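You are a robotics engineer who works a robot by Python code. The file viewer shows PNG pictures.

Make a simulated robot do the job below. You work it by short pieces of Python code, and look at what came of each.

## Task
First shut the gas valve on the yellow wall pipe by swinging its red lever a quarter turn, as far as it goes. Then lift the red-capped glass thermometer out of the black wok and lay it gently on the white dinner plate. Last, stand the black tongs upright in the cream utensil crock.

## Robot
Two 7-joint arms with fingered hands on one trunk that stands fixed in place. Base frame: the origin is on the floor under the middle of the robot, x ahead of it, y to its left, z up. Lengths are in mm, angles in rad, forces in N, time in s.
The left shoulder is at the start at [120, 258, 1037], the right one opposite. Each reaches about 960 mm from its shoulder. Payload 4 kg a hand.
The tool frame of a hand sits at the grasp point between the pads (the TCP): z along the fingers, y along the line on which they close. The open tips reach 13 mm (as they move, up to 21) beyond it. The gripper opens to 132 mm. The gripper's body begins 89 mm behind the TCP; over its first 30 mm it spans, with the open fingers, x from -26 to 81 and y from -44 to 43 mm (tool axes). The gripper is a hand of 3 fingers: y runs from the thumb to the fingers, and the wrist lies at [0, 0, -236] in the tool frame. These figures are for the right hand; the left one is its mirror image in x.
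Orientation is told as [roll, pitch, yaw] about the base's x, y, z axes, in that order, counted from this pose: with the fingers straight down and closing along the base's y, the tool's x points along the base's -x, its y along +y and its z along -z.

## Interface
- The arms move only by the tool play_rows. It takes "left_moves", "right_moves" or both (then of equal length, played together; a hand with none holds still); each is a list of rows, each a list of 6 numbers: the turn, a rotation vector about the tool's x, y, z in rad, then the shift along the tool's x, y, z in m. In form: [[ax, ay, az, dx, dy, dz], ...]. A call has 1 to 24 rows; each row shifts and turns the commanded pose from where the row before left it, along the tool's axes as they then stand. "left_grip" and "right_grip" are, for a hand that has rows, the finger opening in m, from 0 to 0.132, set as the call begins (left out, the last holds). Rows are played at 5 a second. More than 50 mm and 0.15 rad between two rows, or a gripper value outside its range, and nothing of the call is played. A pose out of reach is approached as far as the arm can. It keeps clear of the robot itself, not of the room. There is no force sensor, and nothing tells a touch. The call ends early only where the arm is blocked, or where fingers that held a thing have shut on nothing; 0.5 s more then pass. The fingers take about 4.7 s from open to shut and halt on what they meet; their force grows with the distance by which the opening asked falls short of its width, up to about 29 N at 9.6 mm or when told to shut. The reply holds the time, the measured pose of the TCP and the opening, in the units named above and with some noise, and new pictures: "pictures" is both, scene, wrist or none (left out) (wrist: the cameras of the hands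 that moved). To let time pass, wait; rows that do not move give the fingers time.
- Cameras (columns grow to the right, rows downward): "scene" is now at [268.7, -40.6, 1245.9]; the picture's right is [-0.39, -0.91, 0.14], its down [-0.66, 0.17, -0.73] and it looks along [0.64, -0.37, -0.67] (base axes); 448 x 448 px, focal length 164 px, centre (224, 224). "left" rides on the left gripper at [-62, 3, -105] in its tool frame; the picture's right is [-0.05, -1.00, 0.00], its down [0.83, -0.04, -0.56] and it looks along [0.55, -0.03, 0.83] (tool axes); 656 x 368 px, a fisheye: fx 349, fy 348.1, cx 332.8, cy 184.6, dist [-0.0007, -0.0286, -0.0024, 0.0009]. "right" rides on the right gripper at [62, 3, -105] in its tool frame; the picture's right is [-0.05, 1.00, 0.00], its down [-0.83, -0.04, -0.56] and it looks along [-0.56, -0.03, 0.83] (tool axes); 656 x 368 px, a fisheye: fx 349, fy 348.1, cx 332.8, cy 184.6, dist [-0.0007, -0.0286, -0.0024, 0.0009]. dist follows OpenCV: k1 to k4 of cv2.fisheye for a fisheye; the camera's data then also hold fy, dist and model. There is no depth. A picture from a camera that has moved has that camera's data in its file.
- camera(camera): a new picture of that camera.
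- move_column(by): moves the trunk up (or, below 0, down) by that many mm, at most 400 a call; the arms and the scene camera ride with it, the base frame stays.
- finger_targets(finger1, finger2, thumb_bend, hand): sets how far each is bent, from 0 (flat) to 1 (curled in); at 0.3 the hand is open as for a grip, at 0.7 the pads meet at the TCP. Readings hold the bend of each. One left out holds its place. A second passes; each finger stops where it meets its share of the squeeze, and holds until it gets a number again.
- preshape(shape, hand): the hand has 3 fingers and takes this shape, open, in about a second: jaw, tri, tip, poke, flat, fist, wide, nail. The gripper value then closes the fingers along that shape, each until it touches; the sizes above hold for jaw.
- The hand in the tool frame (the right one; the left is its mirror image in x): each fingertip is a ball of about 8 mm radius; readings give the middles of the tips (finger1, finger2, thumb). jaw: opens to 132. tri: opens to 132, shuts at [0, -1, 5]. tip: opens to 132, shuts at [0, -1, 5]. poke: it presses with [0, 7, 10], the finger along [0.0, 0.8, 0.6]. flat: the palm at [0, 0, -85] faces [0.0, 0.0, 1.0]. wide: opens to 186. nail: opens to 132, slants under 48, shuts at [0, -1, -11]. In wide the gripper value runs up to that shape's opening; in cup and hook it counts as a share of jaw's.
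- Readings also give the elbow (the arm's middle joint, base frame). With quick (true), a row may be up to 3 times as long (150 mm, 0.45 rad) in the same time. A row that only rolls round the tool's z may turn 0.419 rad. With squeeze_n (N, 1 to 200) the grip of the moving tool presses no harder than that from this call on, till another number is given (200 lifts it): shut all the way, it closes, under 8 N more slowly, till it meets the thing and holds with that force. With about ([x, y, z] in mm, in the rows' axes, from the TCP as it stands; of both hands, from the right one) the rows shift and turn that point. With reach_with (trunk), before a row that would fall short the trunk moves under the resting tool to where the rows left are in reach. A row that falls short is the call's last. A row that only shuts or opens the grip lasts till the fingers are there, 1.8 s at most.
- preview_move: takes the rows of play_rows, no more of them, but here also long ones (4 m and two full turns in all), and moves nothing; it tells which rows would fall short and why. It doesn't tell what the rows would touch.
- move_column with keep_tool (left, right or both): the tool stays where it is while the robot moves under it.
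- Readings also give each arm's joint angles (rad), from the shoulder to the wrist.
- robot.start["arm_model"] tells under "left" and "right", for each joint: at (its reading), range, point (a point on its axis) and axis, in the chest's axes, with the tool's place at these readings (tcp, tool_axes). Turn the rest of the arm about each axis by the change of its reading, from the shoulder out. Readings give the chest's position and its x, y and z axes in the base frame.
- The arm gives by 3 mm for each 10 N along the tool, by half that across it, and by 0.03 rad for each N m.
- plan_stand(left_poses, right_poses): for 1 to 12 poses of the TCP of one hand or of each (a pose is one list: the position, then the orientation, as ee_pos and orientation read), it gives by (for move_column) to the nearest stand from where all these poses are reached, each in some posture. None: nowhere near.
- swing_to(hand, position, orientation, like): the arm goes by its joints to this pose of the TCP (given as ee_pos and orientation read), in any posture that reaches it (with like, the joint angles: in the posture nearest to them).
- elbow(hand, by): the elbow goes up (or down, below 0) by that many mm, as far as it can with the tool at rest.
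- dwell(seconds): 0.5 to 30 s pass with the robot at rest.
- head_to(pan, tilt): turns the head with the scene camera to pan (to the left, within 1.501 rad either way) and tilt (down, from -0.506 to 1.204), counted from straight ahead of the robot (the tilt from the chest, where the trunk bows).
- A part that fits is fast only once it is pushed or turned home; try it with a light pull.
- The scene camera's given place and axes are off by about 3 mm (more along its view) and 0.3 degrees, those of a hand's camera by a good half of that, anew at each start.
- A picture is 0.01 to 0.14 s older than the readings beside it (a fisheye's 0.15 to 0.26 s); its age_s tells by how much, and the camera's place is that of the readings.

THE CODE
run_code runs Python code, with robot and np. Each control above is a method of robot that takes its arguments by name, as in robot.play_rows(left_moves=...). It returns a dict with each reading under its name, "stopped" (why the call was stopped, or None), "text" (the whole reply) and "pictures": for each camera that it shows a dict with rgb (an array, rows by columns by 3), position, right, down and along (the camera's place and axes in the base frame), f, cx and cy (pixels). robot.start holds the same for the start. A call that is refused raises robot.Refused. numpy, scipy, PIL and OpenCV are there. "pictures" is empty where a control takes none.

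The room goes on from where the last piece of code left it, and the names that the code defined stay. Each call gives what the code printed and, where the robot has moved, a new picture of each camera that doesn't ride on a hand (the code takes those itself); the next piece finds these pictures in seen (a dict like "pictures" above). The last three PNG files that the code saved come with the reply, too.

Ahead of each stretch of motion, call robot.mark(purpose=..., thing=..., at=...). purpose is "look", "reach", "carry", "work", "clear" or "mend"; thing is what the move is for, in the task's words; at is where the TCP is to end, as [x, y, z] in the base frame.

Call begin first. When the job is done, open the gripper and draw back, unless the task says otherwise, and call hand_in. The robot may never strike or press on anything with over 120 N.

Request:
begin()

```text
The code runs in /workdir/runs/start0.
clock: 0.0
left_ee_pos: [486.3, -64.8, 1229.9]
left_orientation: [0.002, 0.001, -0.001]
left_grip_width: 132.1
left_shape: jaw
left_bend: [0.3, 0.3, 0.3]
left_fingertips: [[-12.4, 74.7, 4.7], [11.6, 73.6, 5.2], [0.6, -74.9, 4.2]]
left_joint angles: [2.759, 0.044, -1.651, 0.937, -0.826, 2.009, -0.541]
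left_elbow: [347.4, 239.8, 1291.9]
right_ee_pos: [406.0, -519.6, 1235.8]
right_orientation: [0.003, 0.003, -0.003]
right_grip_width: 131.8
right_shape: jaw
right_bend: [0.3, 0.3, 0.3]
right_fingertips: [[12.0, 74.2, 5.3], [-12.3, 74.0, 5.5], [-0.1, -74.8, 3.4]]
right_joint angles: [0.644, 2.447, -0.079, 1.306, -0.777, 2.014, 1.318]
right_elbow: [73.7, -477.1, 1292.8]
trunk travel left (down, up): [-95.0, 367.0]
chest position: [86.5, -2.6, 1049.2]
chest axes: [[0.9407, 0.0005, -0.3392], [0.0002, 1.0, 0.002], [0.3392, -0.002, 0.9407]]
head pan, tilt: [-0.424, 0.428]
at 0 s; pictures: scene
```

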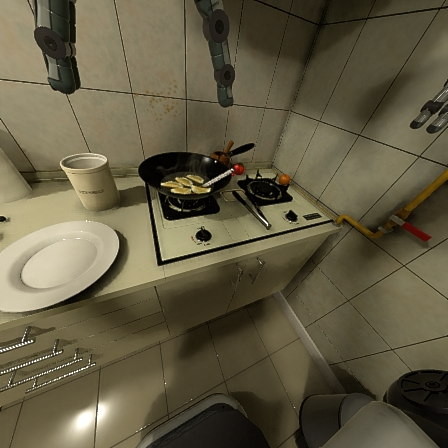

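```python
from PIL import Image
import cv2, json
def save(p,name,s=2):
    im=Image.fromarray(p['rgb']); im=im.resize((im.width*s,im.height*s),Image.LANCZOS); im.save(name)
print(robot.start.keys())
print(robot.start['arm_model'])
P={}
for c in ['scene','left','right']:
    r=robot.camera(camera=c); p=r['pictures'][c]; P[c+'0']=p
    print({k:v for k,v in p.items() if k!='rgb'})
    save(p,c+'0.png',3 if c=='scene' else 2)
```

```text
dict_keys(['stopped', 'text', 'clock', 'left_ee_pos', 'left_orientation', 'left_grip_width', 'left_shape', 'left_bend', 'left_fingertips', 'left_joint angles', 'left_elbow', 'right_ee_pos', 'right_orientation', 'right_grip_width', 'right_shape', 'right_bend', 'right_fingertips', 'right_joint angles', 'right_elbow', 'trunk travel left (down, up)', 'chest position', 'chest axes', 'head pan, tilt', 'pictures', 'arm_model'])
{'left': {'at': [2.75919, 0.04363, -1.65161, 0.93724, -0.82554, 2.00852, -0.54035], 'range': [[-1.15192, 2.96706], [-0.40143, 2.56563], [-2.56563, 2.56563], [0.03491, 2.51327], [-2.86234, 2.86234], [-2.00713, 2.00713], [-3.00197, 3.00197]], 'point': [[35.2, 186.7, -0.6], [35.3, 260.3, -0.7], [72.9, 264.9, 93.9], [163.3, 244.2, 315.0], [205.7, 171.5, 405.1], [226.8, -58.4, 527.8], [245.7, -58.6, 476.1]], 'axis': [[-0.0007, -1.0, 0.0019], [-0.9295, 0.0013, 0.3689], [-0.3686, -0.0452, -0.9285], [0.9252, 0.0792, -0.3711], [-0.291, 0.7758, -0.5599], [0.8064, 0.5138, 0.2928], [-0.3429, 0.003, 0.9394]], 'slides': [False, False, False, False, False, False, False], 'tcp': [307.9, -59.1, 305.8], 'tool_axes': [[-0.9394, 0.0008, -0.3429], [0.0018, 1.0, -0.0025], [0.3429, -0.003, -0.9394]]}, 'right': {'at': [0.64385, 2.44713, -0.07889, 1.30551, -0.77737, 2.01411, 1.31807], 'range': [[-1.15192, 2.96706], [-0.40143, 2.56563], [-2.56563,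 2.56563], [0.03491, 2.51327], [-2.86234, 2.86234], [-2.00713, 2.00713], [-3.00197, 3.00197]], 'point': [[35.0, -182.6, 0.1], [34.9, -256.1, 0.2], [-12.4, -321.1, 62.8], [-96.8, -474.8, 226.4], [-37.4, -520.6, 324.2], [148.8, -514.6, 507.7], [167.7, -514.7, 456.0]], 'axis': [[-0.0007, -1.0, 0.0019], [-0.7971, -0.0006, -0.6038], [-0.4645, -0.6384, 0.6137], [-0.3219, 0.7673, 0.5546], [0.6744, -0.2253, 0.7031], [0.2367, 0.968, 0.0831], [0.3426, -0.0031, -0.9395]], 'slides': [False, False, False, False, False, False, False], 'tcp': [229.8, -515.3, 285.6], 'tool_axes': [[-0.9395, 0.0009, -0.3426], [0.0019, 1.0, -0.0026], [0.3426, -0.0031, -0.9395]]}}
{'position': array([ 268.7,  -40.6, 1245.9]), 'right': array([-0.3877, -0.9114,  0.1379]), 'down': array([-0.6646,  0.1728, -0.7269]), 'along': array([ 0.6387, -0.3735, -0.6727]), 'f': 163.7, 'cx': 224.0, 'cy': 224.0, 'age_s': 0.094}
{'position': array([ 548.3,  -61.6, 1334.8]), 'right': array([ 0.0531, -0.9986, -0.0017]), 'down': array([-0.8311, -0.0451,  0.5542]), 'along': array([-0.5535, -0.028 , -0.8324]), 'f': 349.0, 'cx': 332.8, 'cy': 184.6, 'fy': 348.1, 'dist': array([-0.0007, -0.0286, -0.0024,  0.0009]), 'model': 'fisheye', 'age_s': 0.172}
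{'position': array([ 344.1, -517.1, 1340. ]), 'right': array([0.0528, 0.9986, 0.0025]), 'down': array([ 0.8301, -0.0452,  0.5557]), 'along': array([ 0.5551, -0.0272, -0.8313]), 'f': 349.0, 'cx': 332.8, 'cy': 184.6, 'fy': 348.1, 'dist': array([-0.0007, -0.0286, -0.0024,  0.0009]), 'model': 'fisheye', 'age_s': 0.196}
at 0 s; pictures: scene0.png, left0.png, right0.png
```

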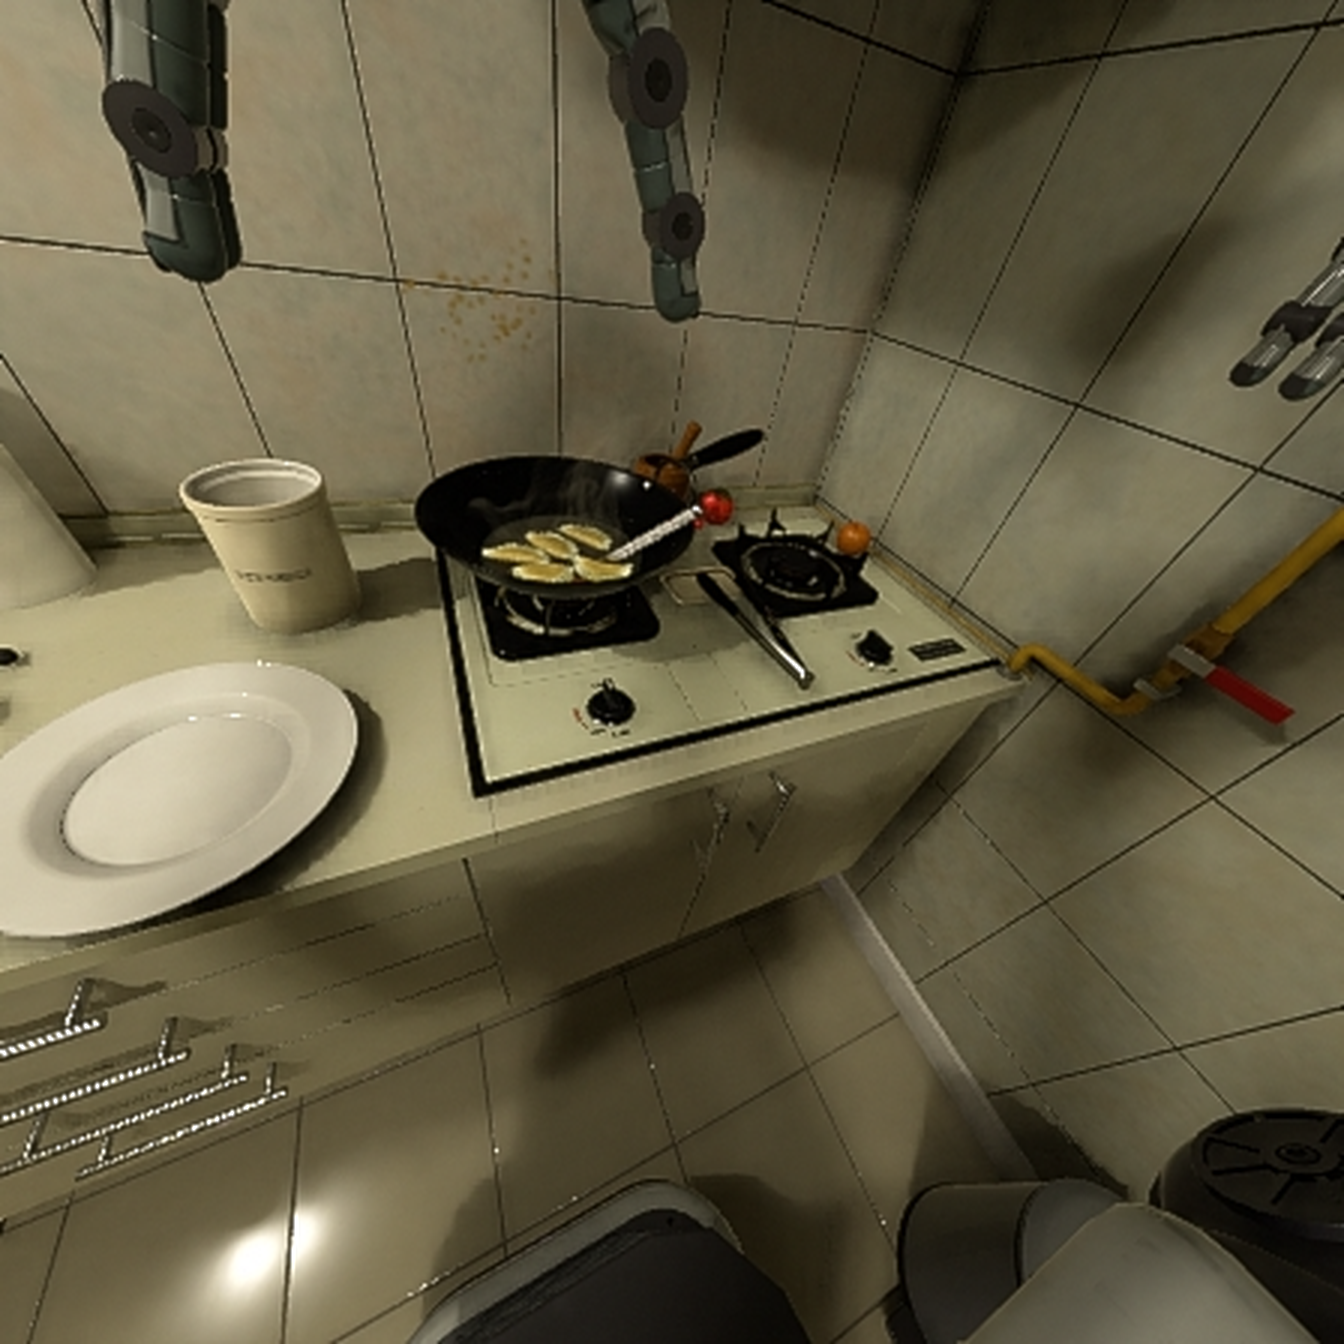

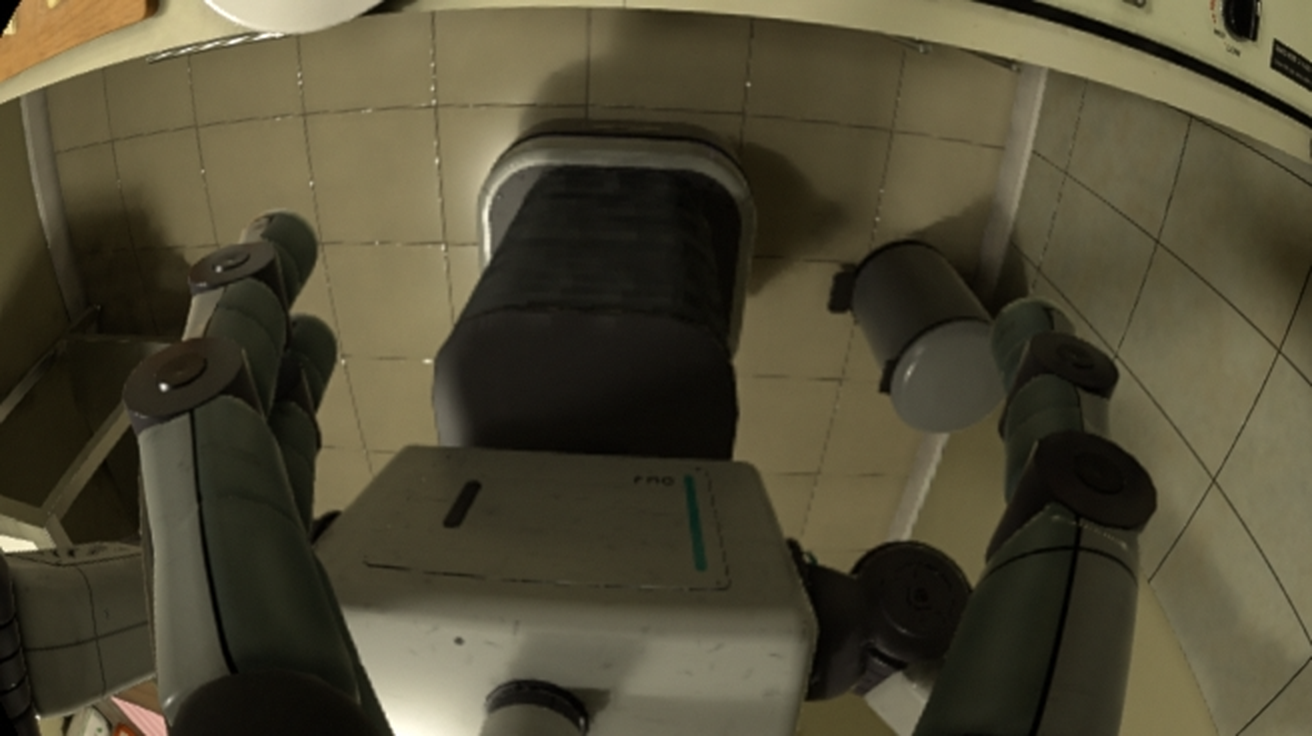

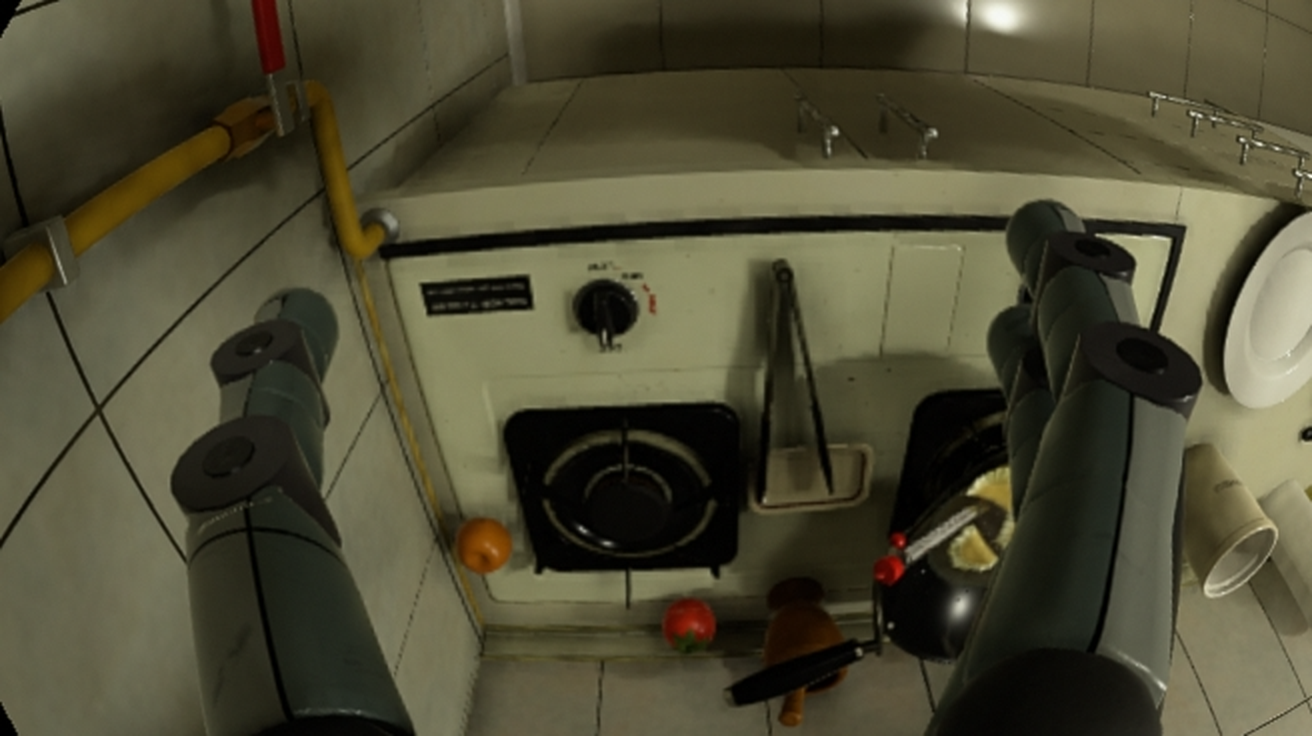

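```python
from scipy.spatial.transform import Rotation as Rot
from PIL import ImageDraw
def ray(p,u,v):
    if p.get('model')=='fisheye':
        x=(u-p['cx'])/p['f']; y=(v-p['cy'])/p['fy']; td=np.hypot(x,y); k=p['dist']; t=td
        for _ in range(30):
            f=t*(1+k[0]*t**2+k[1]*t**4+k[2]*t**6+k[3]*t**8)-td
            df=1+3*k[0]*t**2+5*k[1]*t**4+7*k[2]*t**6+9*k[3]*t**8
            t-=f/df
        d=np.array([np.sin(t)*x/max(td,1e-9),np.sin(t)*y/max(td,1e-9),np.cos(t)])
    else:
        d=np.array([(u-p['cx'])/p['f'],(v-p['cy'])/p['f'],1.])
    D=d[0]*np.array(p['right'])+d[1]*np.array(p['down'])+d[2]*np.array(p['along'])
    return np.array(p['position'],float),D/np.linalg.norm(D)
def proj(p,X):
    d=np.array(X,float)-p['position']; c=np.array([d@p['right'],d@p['down'],d@p['along']])
    if p.get('model')=='fisheye':
        r=np.hypot(c[0],c[1]); t=np.arctan2(r,c[2]); k=p['dist']
        td=t*(1+k[0]*t**2+k[1]*t**4+k[2]*t**6+k[3]*t**8)
        return np.array([p['cx']+p['f']*td*c[0]/r,p['cy']+p['fy']*td*c[1]/r])
    return np.array([p['cx']+p['f']*c[0]/c[2],p['cy']+p['f']*c[1]/c[2]])
def tri(*obs):
    A=np.zeros((3,3));b=np.zeros(3);R=[]
    for p,u,v in obs:
        o,d=ray(p,u,v);M=np.eye(3)-np.outer(d,d);A+=M;b+=M@o;R.append((o,M))
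    X=np.linalg.solve(A,b)
    return X.round(1),[round(float(np.linalg.norm(M@(X-o))),1) for o,M in R]
def onp(p,u,v,val,ax=2):
    o,d=ray(p,u,v);return (o+d*(val-o[ax])/d[ax]).round(1)
def avg(c,n=6):
    ps=[robot.camera(camera=c)['pictures'][c] for _ in range(n)]
    p=dict(ps[-1]); p['rgb']=np.mean([q['rgb'].astype(float) for q in ps],0).round().astype(np.uint8)
    for k in ['position','right','down','along']: p[k]=np.mean([q[k] for q in ps],0)
    return p
def crop(p,box,name,s=None,pts=None,gam=1.0,step=10):
    x0,y0,x1,y1=box
    if s is None: s=max(1,int(1100/max(x1-x0,y1-y0)))
    a=p['rgb'][y0:y1,x0:x1]
    a=(255*(a/255.)**gam).astype(np.uint8)
    im=Image.fromarray(a).resize(((x1-x0)*s,(y1-y0)*s),Image.BICUBIC)
    d=ImageDraw.Draw(im)
    for x in range((x0+step-1)//step*step,x1,step):
        X=(x-x0+.5)*s; d.line([X,0,X,8],fill=(0,255,255)); d.text((X+2,8),str(x),fill=(0,255,255))
        for y in range((y0+step-1)//step*step,y1,step):
            Y=(y-y0+.5)*s; d.ellipse([X-1,Y-1,X+1,Y+1],fill=(0,255,255))
    for y in range((y0+step-1)//step*step,y1,step):
        Y=(y-y0+.5)*s; d.line([0,Y,8,Y],fill=(0,255,255)); d.text((10,Y-4),str(y),fill=(0,255,255))
    if pts is not None:
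        for X in pts:
            u,v=proj(p,X);U=(u-x0+.5)*s;V=(v-y0+.5)*s
            d.ellipse([U-2,V-2,U+2,V+2],fill=(255,0,255))
    im.save(name)
S0=avg('scene');R0=avg('right');L0=avg('left')
crop(S0,(325,165,448,265),'a.png',gam=.7)
crop(R0,(90,0,220,140),'b.png',gam=.7)
crop(S0,(130,130,300,250),'c.png',gam=.7)
```

```text
at 0 s; pictures: a.png, b.png, c.png
```

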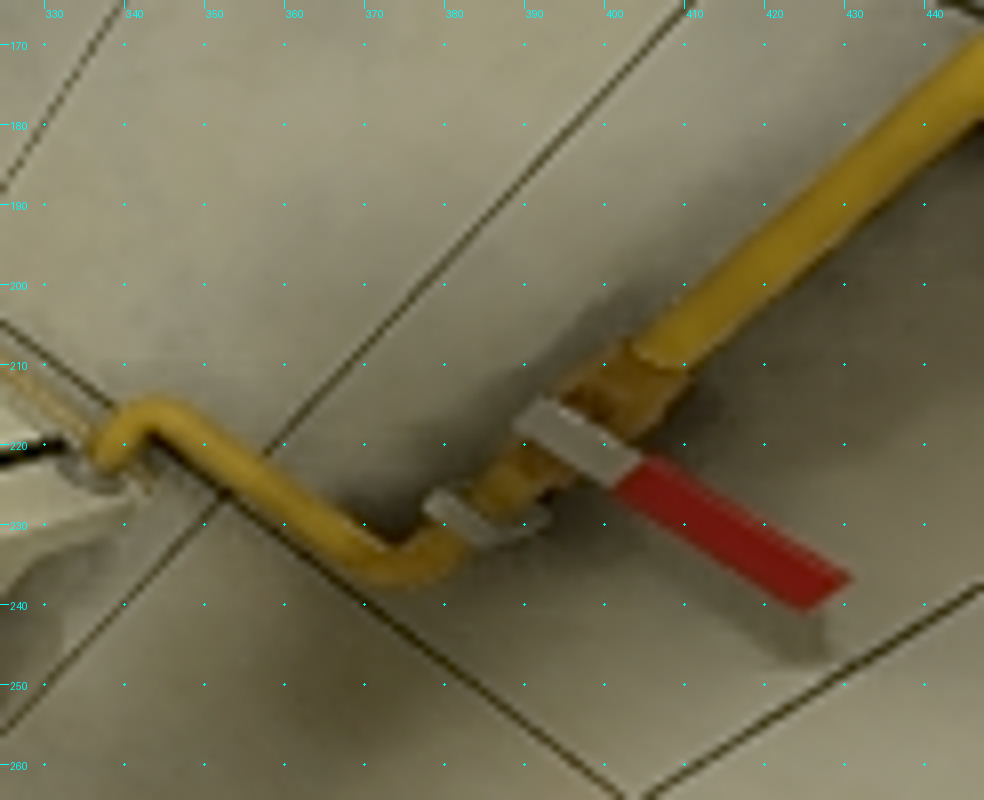

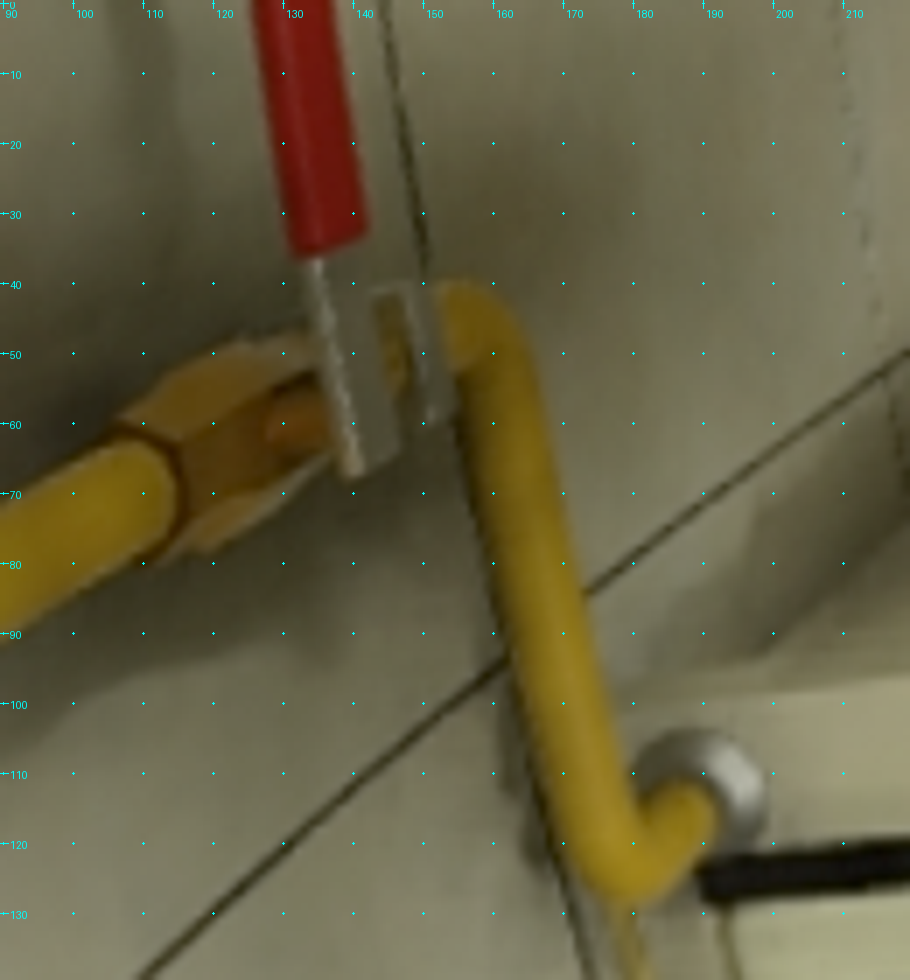

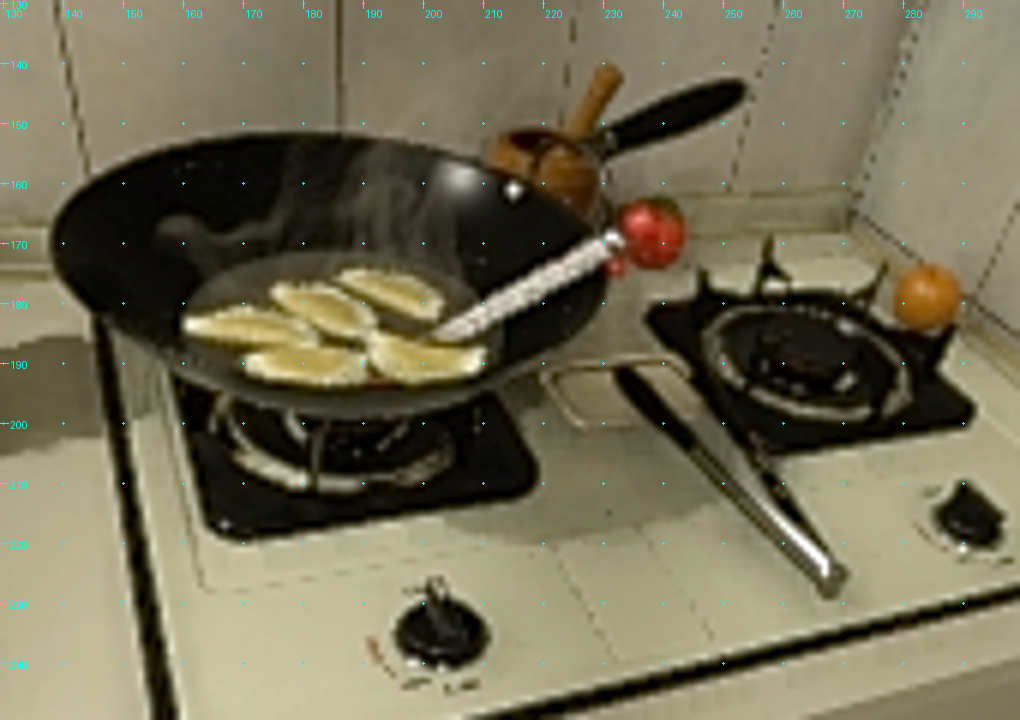

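```python
print('red start',tri((S0,403.5,223.3),(R0,137.5,35)))
print('lever head end',tri((S0,391,216),(R0,143.3,66)))
print('pipe top of valve',tri((S0,407.5,208.5),(R0,107,71)))
print('pipe bend',tri((S0,374,235),(R0,158,45)))
print('flange',tri((S0,337.5,222.5),(R0,188.5,114)))
print('orange',tri((S0,284,179),(R0,242,272)))
print('knob',tri((S0,291,216),(R0,303,154)))
print('tongs hinge',tri((S0,268,226),(R0,391,134)))
crop(R0,(340,110,460,270),'a.png',gam=.7)
crop(R0,(420,200,530,340),'b.png',gam=.7)
crop(R0,(560,80,656,320),'c.png',gam=.7)
```

```text
red start (array([ 374.1, -733. ,  984.9]), [3.7, 3.7])
lever head end (array([ 411.4, -734.8,  983.1]), [3.1, 3.1])
pipe top of valve (array([ 402.1, -764.6, 1015.5]), [3.5, 3.5])
pipe bend (array([ 405.7, -760.5,  888.4]), [6.5, 6.5])
flange (array([ 532.9, -760.4,  837.6]), [4.4, 4.4])
orange (array([ 891. , -738.1,  852.9]), [5.6, 5.6])
knob (array([ 627.4, -578.9,  830.3]), [6.4, 6.4])
tongs hinge (array([ 595.8, -432.5,  834.8]), [7.0, 7.0])
at 0 s; pictures: a.png, b.png, c.png
```

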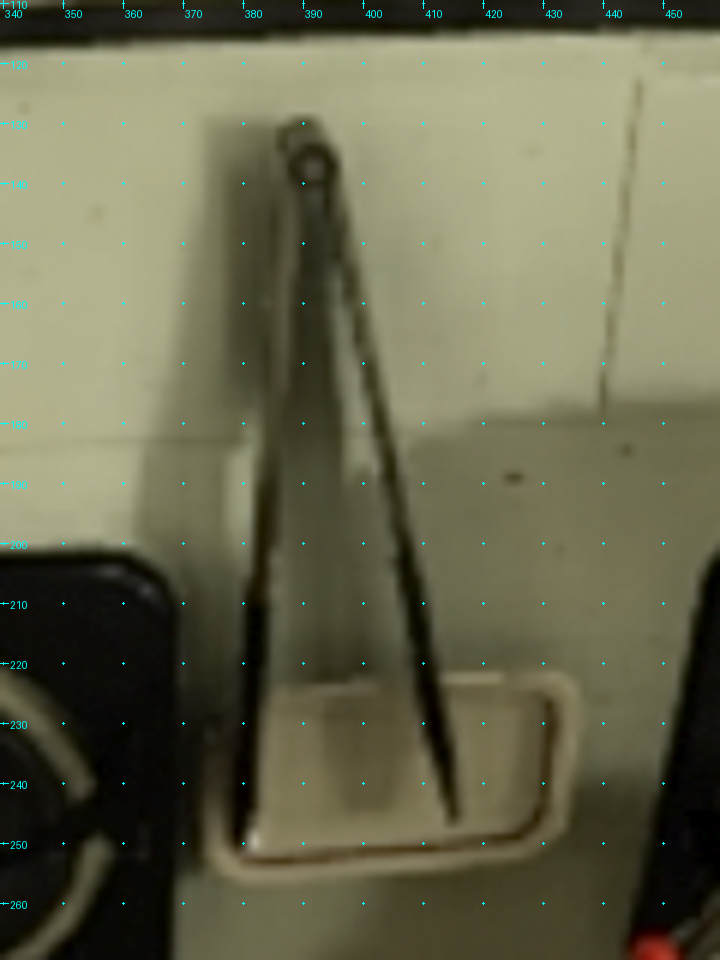

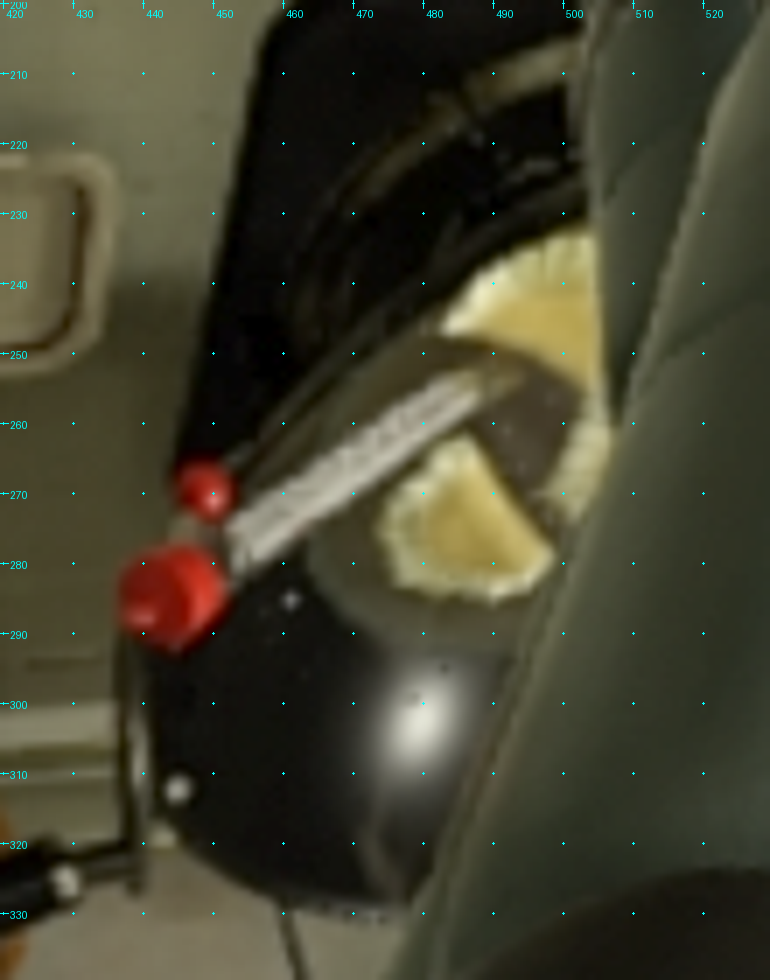

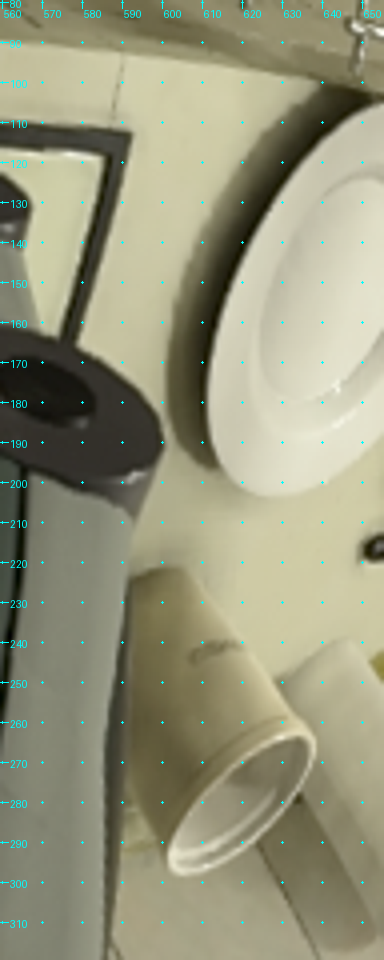

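```python
D0=np.diag([-1.,1,-1])
def Rof(o): return Rot.from_euler('xyz',o).as_matrix()@D0
def oof(R): return Rot.from_matrix(R@D0).as_euler('xyz')
st=robot.start
pts=[]
for h in ['left','right']:
    for t in st[h+'_fingertips']:
        pts.append(np.array(st[h+'_ee_pos'])+Rof(st[h+'_orientation'])@np.array(t))
crop(S0,(0,0,448,448),'a.png',s=3,pts=pts,gam=.7,step=20)
crop(R0,(0,0,656,368),'b.png',s=3,pts=pts[3:],gam=.7,step=20)
for i in range(4):
    r=robot.camera(camera='right'); print(r['text'][:300]); p=r['pictures']['right']; print(p['position'],p['along'])
print(r.keys())
```

```text
taken
[ 344.1 -517.1 1340. ] [ 0.5551 -0.0272 -0.8313]
taken
[ 344.1 -517.1 1340. ] [ 0.5551 -0.0272 -0.8313]
taken
[ 344.1 -517.1 1340. ] [ 0.5551 -0.0272 -0.8313]
taken
[ 344.1 -517.1 1340. ] [ 0.5551 -0.0272 -0.8313]
dict_keys(['stopped', 'text', 'taken', 'pictures'])
at 0 s; pictures: a.png, b.png
```

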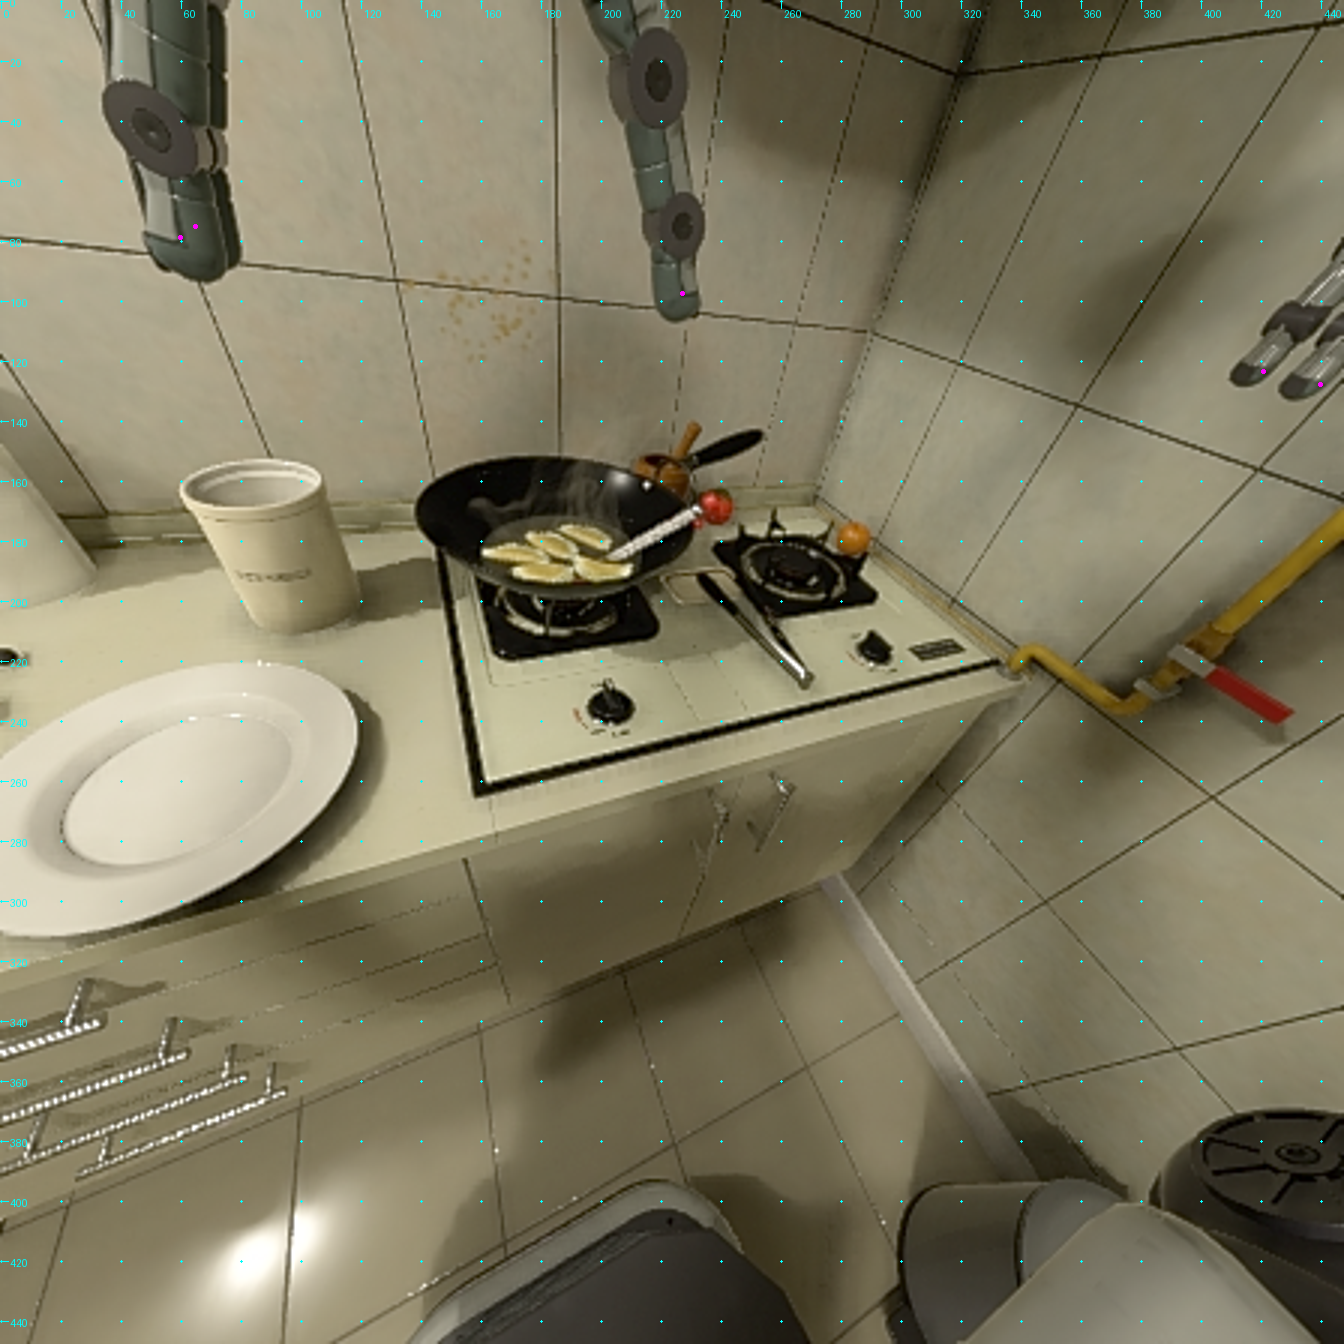

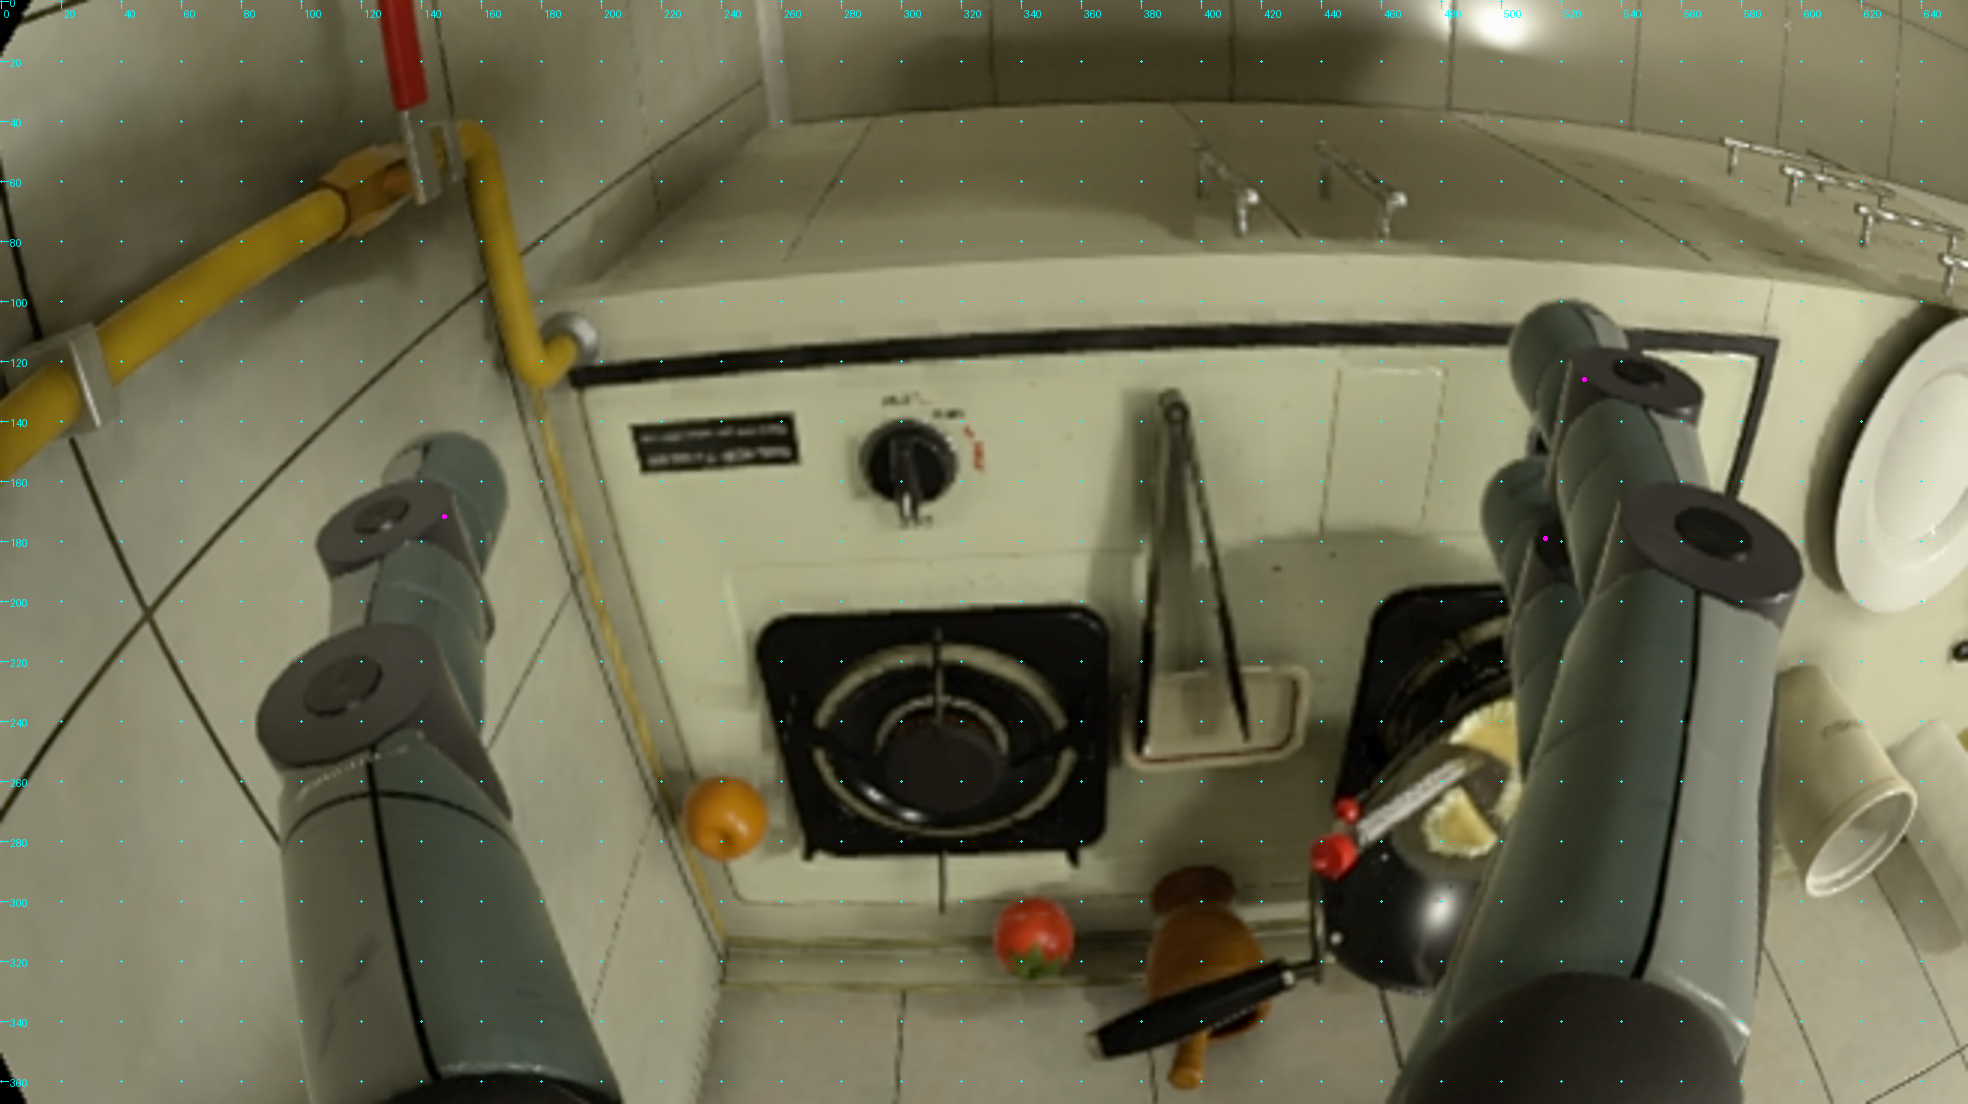

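```python
from scipy.ndimage import map_coordinates
from scipy.optimize import least_squares
def linefit(p,a,b,w=3,n=40):
    g=p['rgb'].astype(float).mean(2)
    o,da=ray(p,*a);_,db=ray(p,*b);Q=[]
    for t in np.linspace(0,1,n):
        q=proj(p,o+1000*(da*(1-t)+db*t));q2=proj(p,o+1000*(da*(1-t-.01)+db*(t+.01)))
        tt=(q2-q)/np.linalg.norm(q2-q);nn=np.array([-tt[1],tt[0]])
        s=np.linspace(-w,w,8*w+1)
        v=np.mean([map_coordinates(g,[q[1]+k*tt[1]+s*nn[1],q[0]+k*tt[0]+s*nn[0]],order=1,mode='nearest') for k in(-1,0,1)],0)
        v=np.linspace(v[0],v[-1],len(v))-v
        if v.max()<3: continue
        v=np.clip(v-.4*v.max(),0,None);Q.append(q+nn*(v@s)/v.sum())
    Q=np.array(Q)
    for it in range(3):
        Dd=np.array([ray(p,*q)[1] for q in Q]);N=np.linalg.svd(Dd)[2][2];e=Dd@N
        Q=Q[abs(e)<2.5*e.std()+1e-5]
    return Q,N,e.std()
LS=[(2,(116,5),(144,152)),(2,(185,5),(186,148)),(2,(242,3),(226,145)),(2,(292,5),(257,135)),(2,(372,8),(285,180)),(2,(436,14),(320,196)),(2,(444,130),(360,218)),(2,(444,222),(352,298)),(2,(69,98),(88,148)),(2,(2,122),(32,166)),
(1,(85,89),(212,102)),(1,(238,105),(285,110)),(1,(258,1),(315,23)),(0,(325,24),(444,8)),(0,(295,112),(444,165)),(0,(362,233),(444,297)),(0,(316,263),(408,368))]
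LR=[(0,(25,152),(88,272)),(2,(3,267),(108,142)),(2,(175,84),(250,28)),(0,(330,3),(331,31)),(0,(410,3),(410,31)),(0,(545,3),(543,38))]
obs=[]
for nm,p,L in(('S',S0,LS),('R',R0,LR)):
    for ax,a,b in L:
        Q,N,e=linefit(p,a,b); print(nm,ax,len(Q),round(N[ax],4),round(e,5)); obs.append((nm,ax,Q,N))
```

```text
S 2 40 -0.001 0.0004
S 2 40 -0.0017 0.00071
S 2 33 -0.0016 0.00134
S 2 38 -0.0026 0.0004
S 2 21 -0.0509 0.0033
S 2 39 0.0044 0.00019
S 2 39 -0.0047 0.00014
S 2 14 0.0752 0.00304
S 2 39 -0.0035 0.00011
S 2 40 -0.0033 0.00015
S 1 39 0.0035 0.00039
S 1 40 -0.0043 0.00067
S 1 40 -0.0031 0.00012
S 0 39 0.0037 0.00012
S 0 38 -0.0045 8e-05
S 0 37 -0.004 0.00018
S 0 36 -0.0038 0.00031
R 0 39 -0.0002 0.00011
R 2 39 -0.0002 9e-05
R 2 37 -0.001 0.00021
R 0 40 -0.0099 0.0009
R 0 40 -0.0085 0.00062
R 0 40 0.0013 0.00018
at 0 s; pictures: none, as the robot has not moved
```

```python
good=[o for i,o in enumerate(obs) if i not in (2,4,7,20,21)]
crop(S0,(240,190,350,290),'a.png',gam=.7)
crop(R0,(170,90,340,190),'b.png',gam=.7)
crop(S0,(0,140,180,320),'c.png',gam=1)
```

```text
at 0 s; pictures: a.png, b.png, c.png
```

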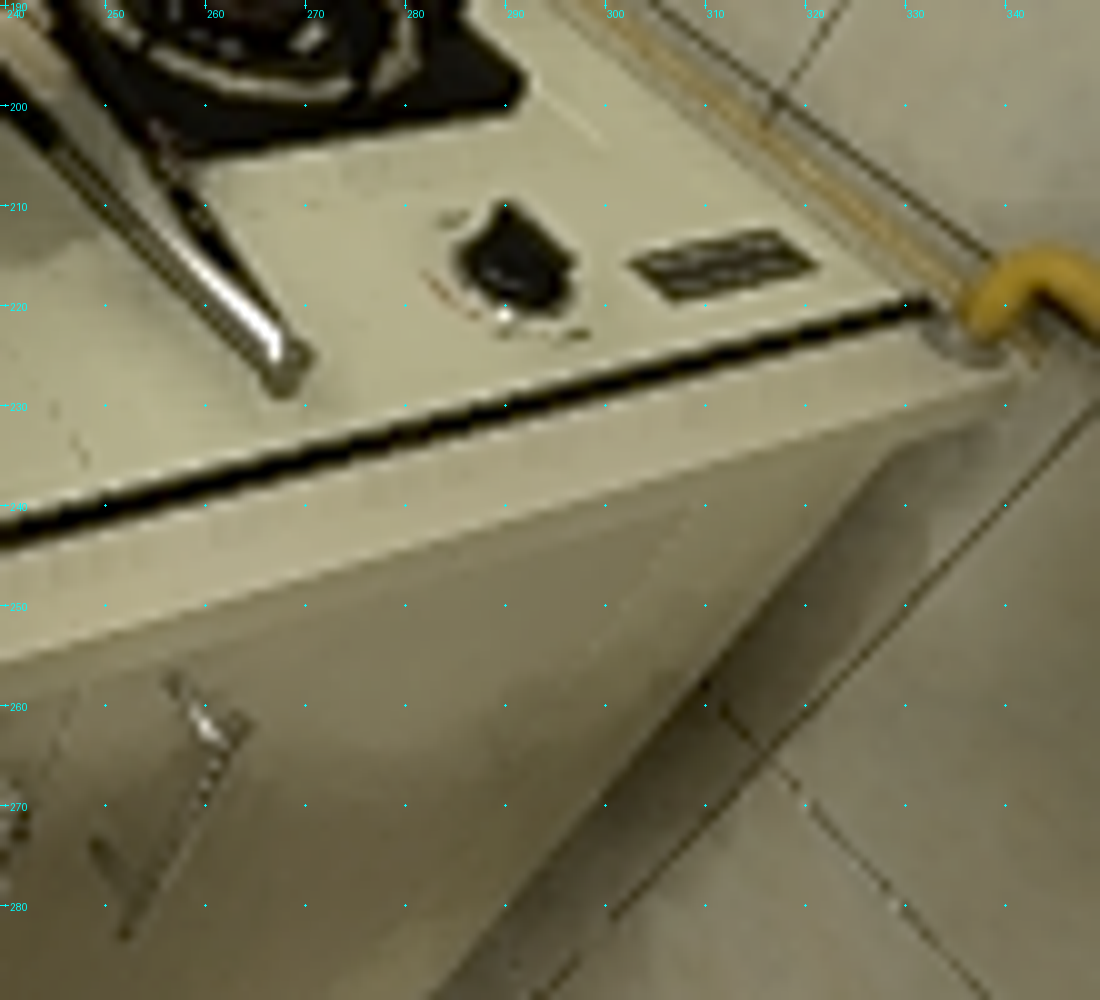

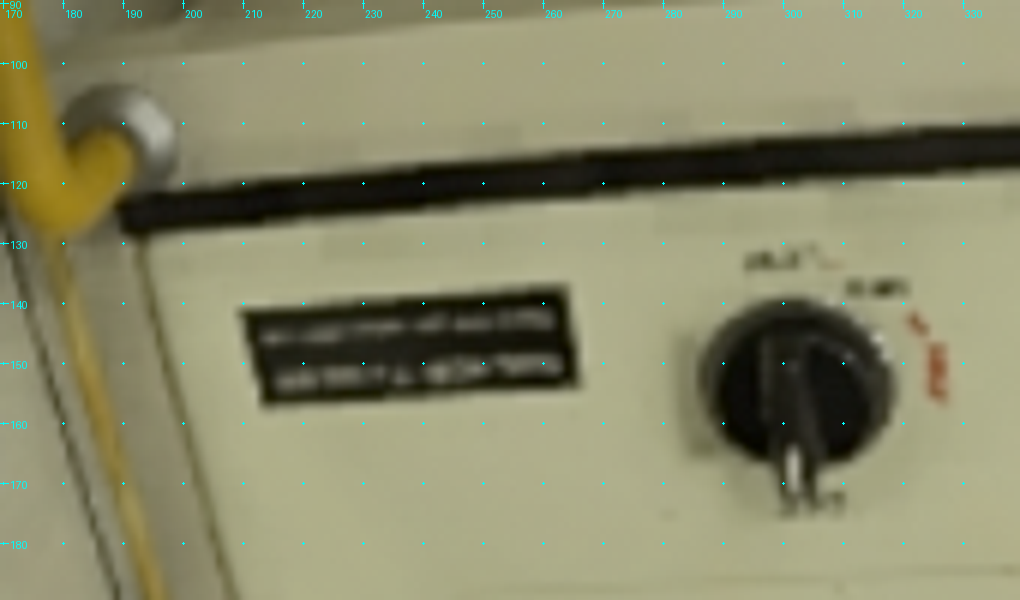

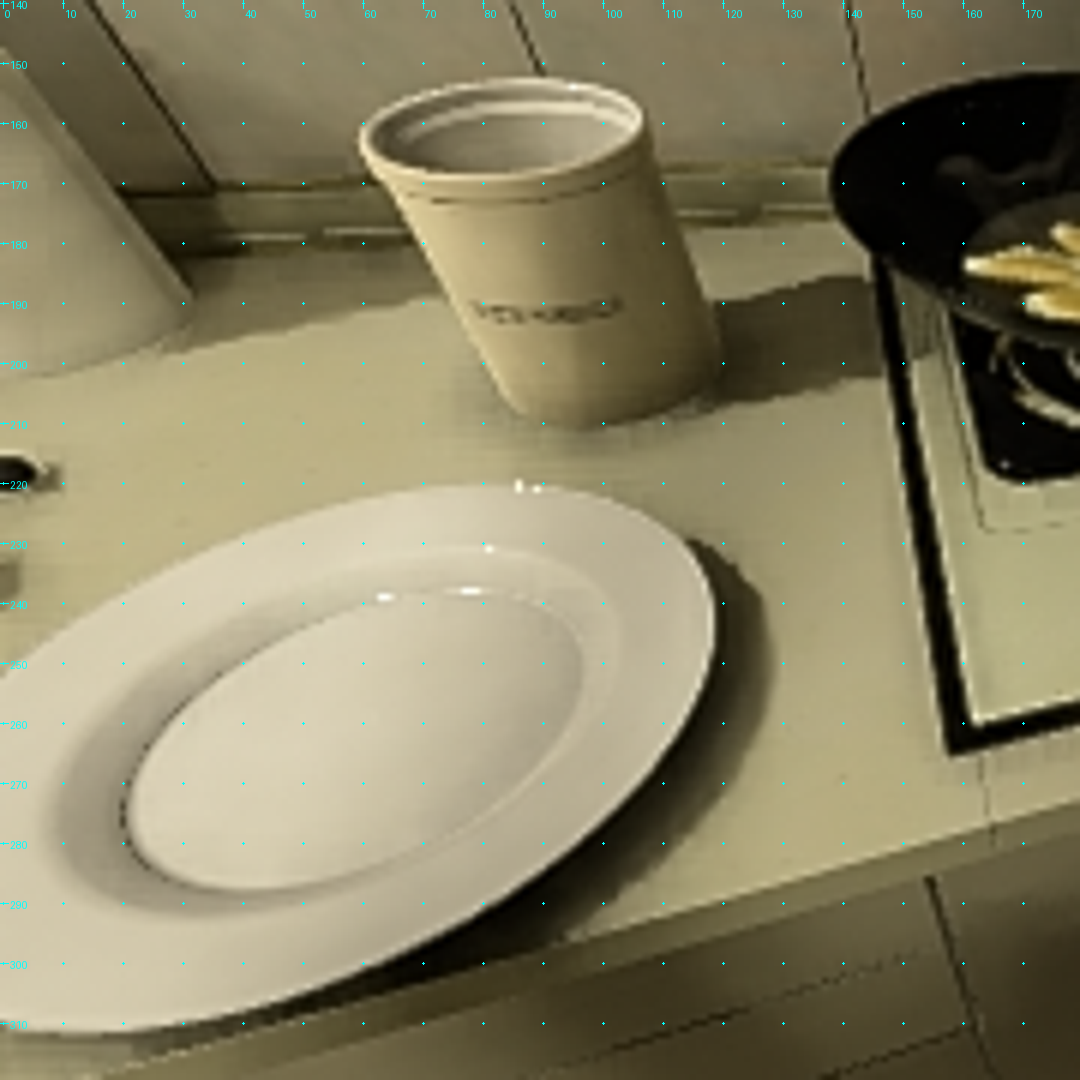

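```python
C=[((321.5,216),(209.3,141)),((316.7,212.3),(213.2,157.3)),((302.3,215.5),(266.2,153.7)),((306.8,219.7),(263.8,136.8)),((284,179),(241.7,272)),((157.3,265.2),(592.3,112.6)),((352.7,226),(162,93)),((403.5,223.3),(137.5,35)),((359.5,134.6),(49,204))]
def corr(p,w,t):
    q=dict(p);M=np.array([p['right'],p['down'],p['along']]).T
    M2=M@Rot.from_rotvec(w).as_matrix()
    q['right'],q['down'],q['along']=M2.T;q['position']=p['position']+M@t;return q
def res(x):
    S=corr(S0,x[:3],x[3:6]);R=corr(R0,x[6:9],x[9:12]);r=[]
    Ax=Rot.from_euler('z',x[12]).as_matrix()
    for nm,ax,Q,N in good:
        p=S if nm=='S' else R;p0=S0 if nm=='S' else R0
        M=np.array([p['right'],p['down'],p['along']]).T@np.array([p0['right'],p0['down'],p0['along']])
        r.append((M@N)@Ax[:,ax]/.001)
    for a,b in C:
        o1,d1=ray(S,*a);o2,d2=ray(R,*b);n=np.cross(d1,d2);r.append((o2-o1)@n/np.linalg.norm(n)/1.2)
    return np.r_[r,x[:3]/.005,x[3:6]/[3,3,5],x[6:9]/.004,x[9:12]/2,x[12]/.02]
so=least_squares(res,np.zeros(13),x_scale=np.r_[[.005]*3,[3]*3,[.005]*3,[3]*3,.01]);cal=so.x;print(cal.round(4));print(so.fun.round(1))
def fix(p,c):
    return corr(p,cal[:3],cal[3:6]) if c=='scene' else corr(p,cal[6:9],cal[9:12]) if c=='right' else p
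S=fix(S0,'scene');R=fix(R0,'right')
for a,b in C: print(tri((S,*a),(R,*b)))
print('lever head end',tri((S,391,216),(R,143.3,66)))
print('pipe top of valve',tri((S,407.5,208.5),(R,107,71)))
print('tongs hinge',tri((S,268.5,225),(R,391.5,137)))
print('tongs tipL',tri((S,233,191),(R,415,246.5)))
print('cap',tri((S,236,168),(R,444.3,284.5)))
print('bead',tri((S,232,174),(R,448.7,269.5)))
print('therm low',tri((S,202,185.5),(R,486.5,255)))
```

```text
[-5.400000e-03  7.000000e-03  6.500000e-03  1.384104e+02 -6.777220e+01
  2.366370e+01  5.800000e-03  1.000000e-04  1.470000e-02  6.260020e+01
 -1.712380e+01  2.221650e+01 -1.120000e-02]
[  0.6  -2.3  -1.6   1.8  -1.5  -1.1  -0.3   2.   -2.8  -1.3   0.4  -0.6
  -0.3  -0.4  -3.9   0.9   0.1  -2.6   6.1   5.7   5.1   5.8  -8.8  -0.7
  14.3  22.6 -57.8  -1.1   1.4   1.3  46.1 -22.6   4.7   1.5   0.    3.7
  31.3  -8.6  11.1  -0.6]
(array([ 448.7, -555. , 1077.9]), [3.7, 3.7])
(array([ 463.7, -555.4, 1077.3]), [3.4, 3.4])
(array([ 467.2, -512.8, 1072.6]), [3.1, 3.1])
(array([ 452.1, -512.5, 1072.6]), [3.5, 3.5])
(array([ 594.7, -556. , 1089.3]), [5.3, 5.3])
(array([ 461.3, -176.6, 1026.1]), [0.4, 0.4])
(array([ 395.7, -577.3, 1092.7]), [8.6, 8.6])
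(array([ 341.4, -547.7, 1160.4]), [13.6, 13.6])
(array([ 408.4, -504.9, 1260.6]), [34.7, 34.7])
lever head end (array([ 358.6, -546.5, 1161.6]), [12.0, 12.0])
pipe top of valve (array([ 353.3, -555.7, 1180. ]), [12.5, 12.5])
tongs hinge (array([ 465. , -413.6, 1065.8]), [1.2, 1.2])
tongs tipL (array([ 586.9, -385.4, 1073.7]), [5.2, 5.2])
cap (array([ 572.2, -373.2, 1140.6]), [7.8, 7.8])
bead (array([ 570.8, -365.7, 1126.7]), [8.7, 8.7])
therm low (array([ 602.7, -307.6, 1085.1]), [8.4, 8.4])
at 0 s; pictures: none, as the robot has not moved
```

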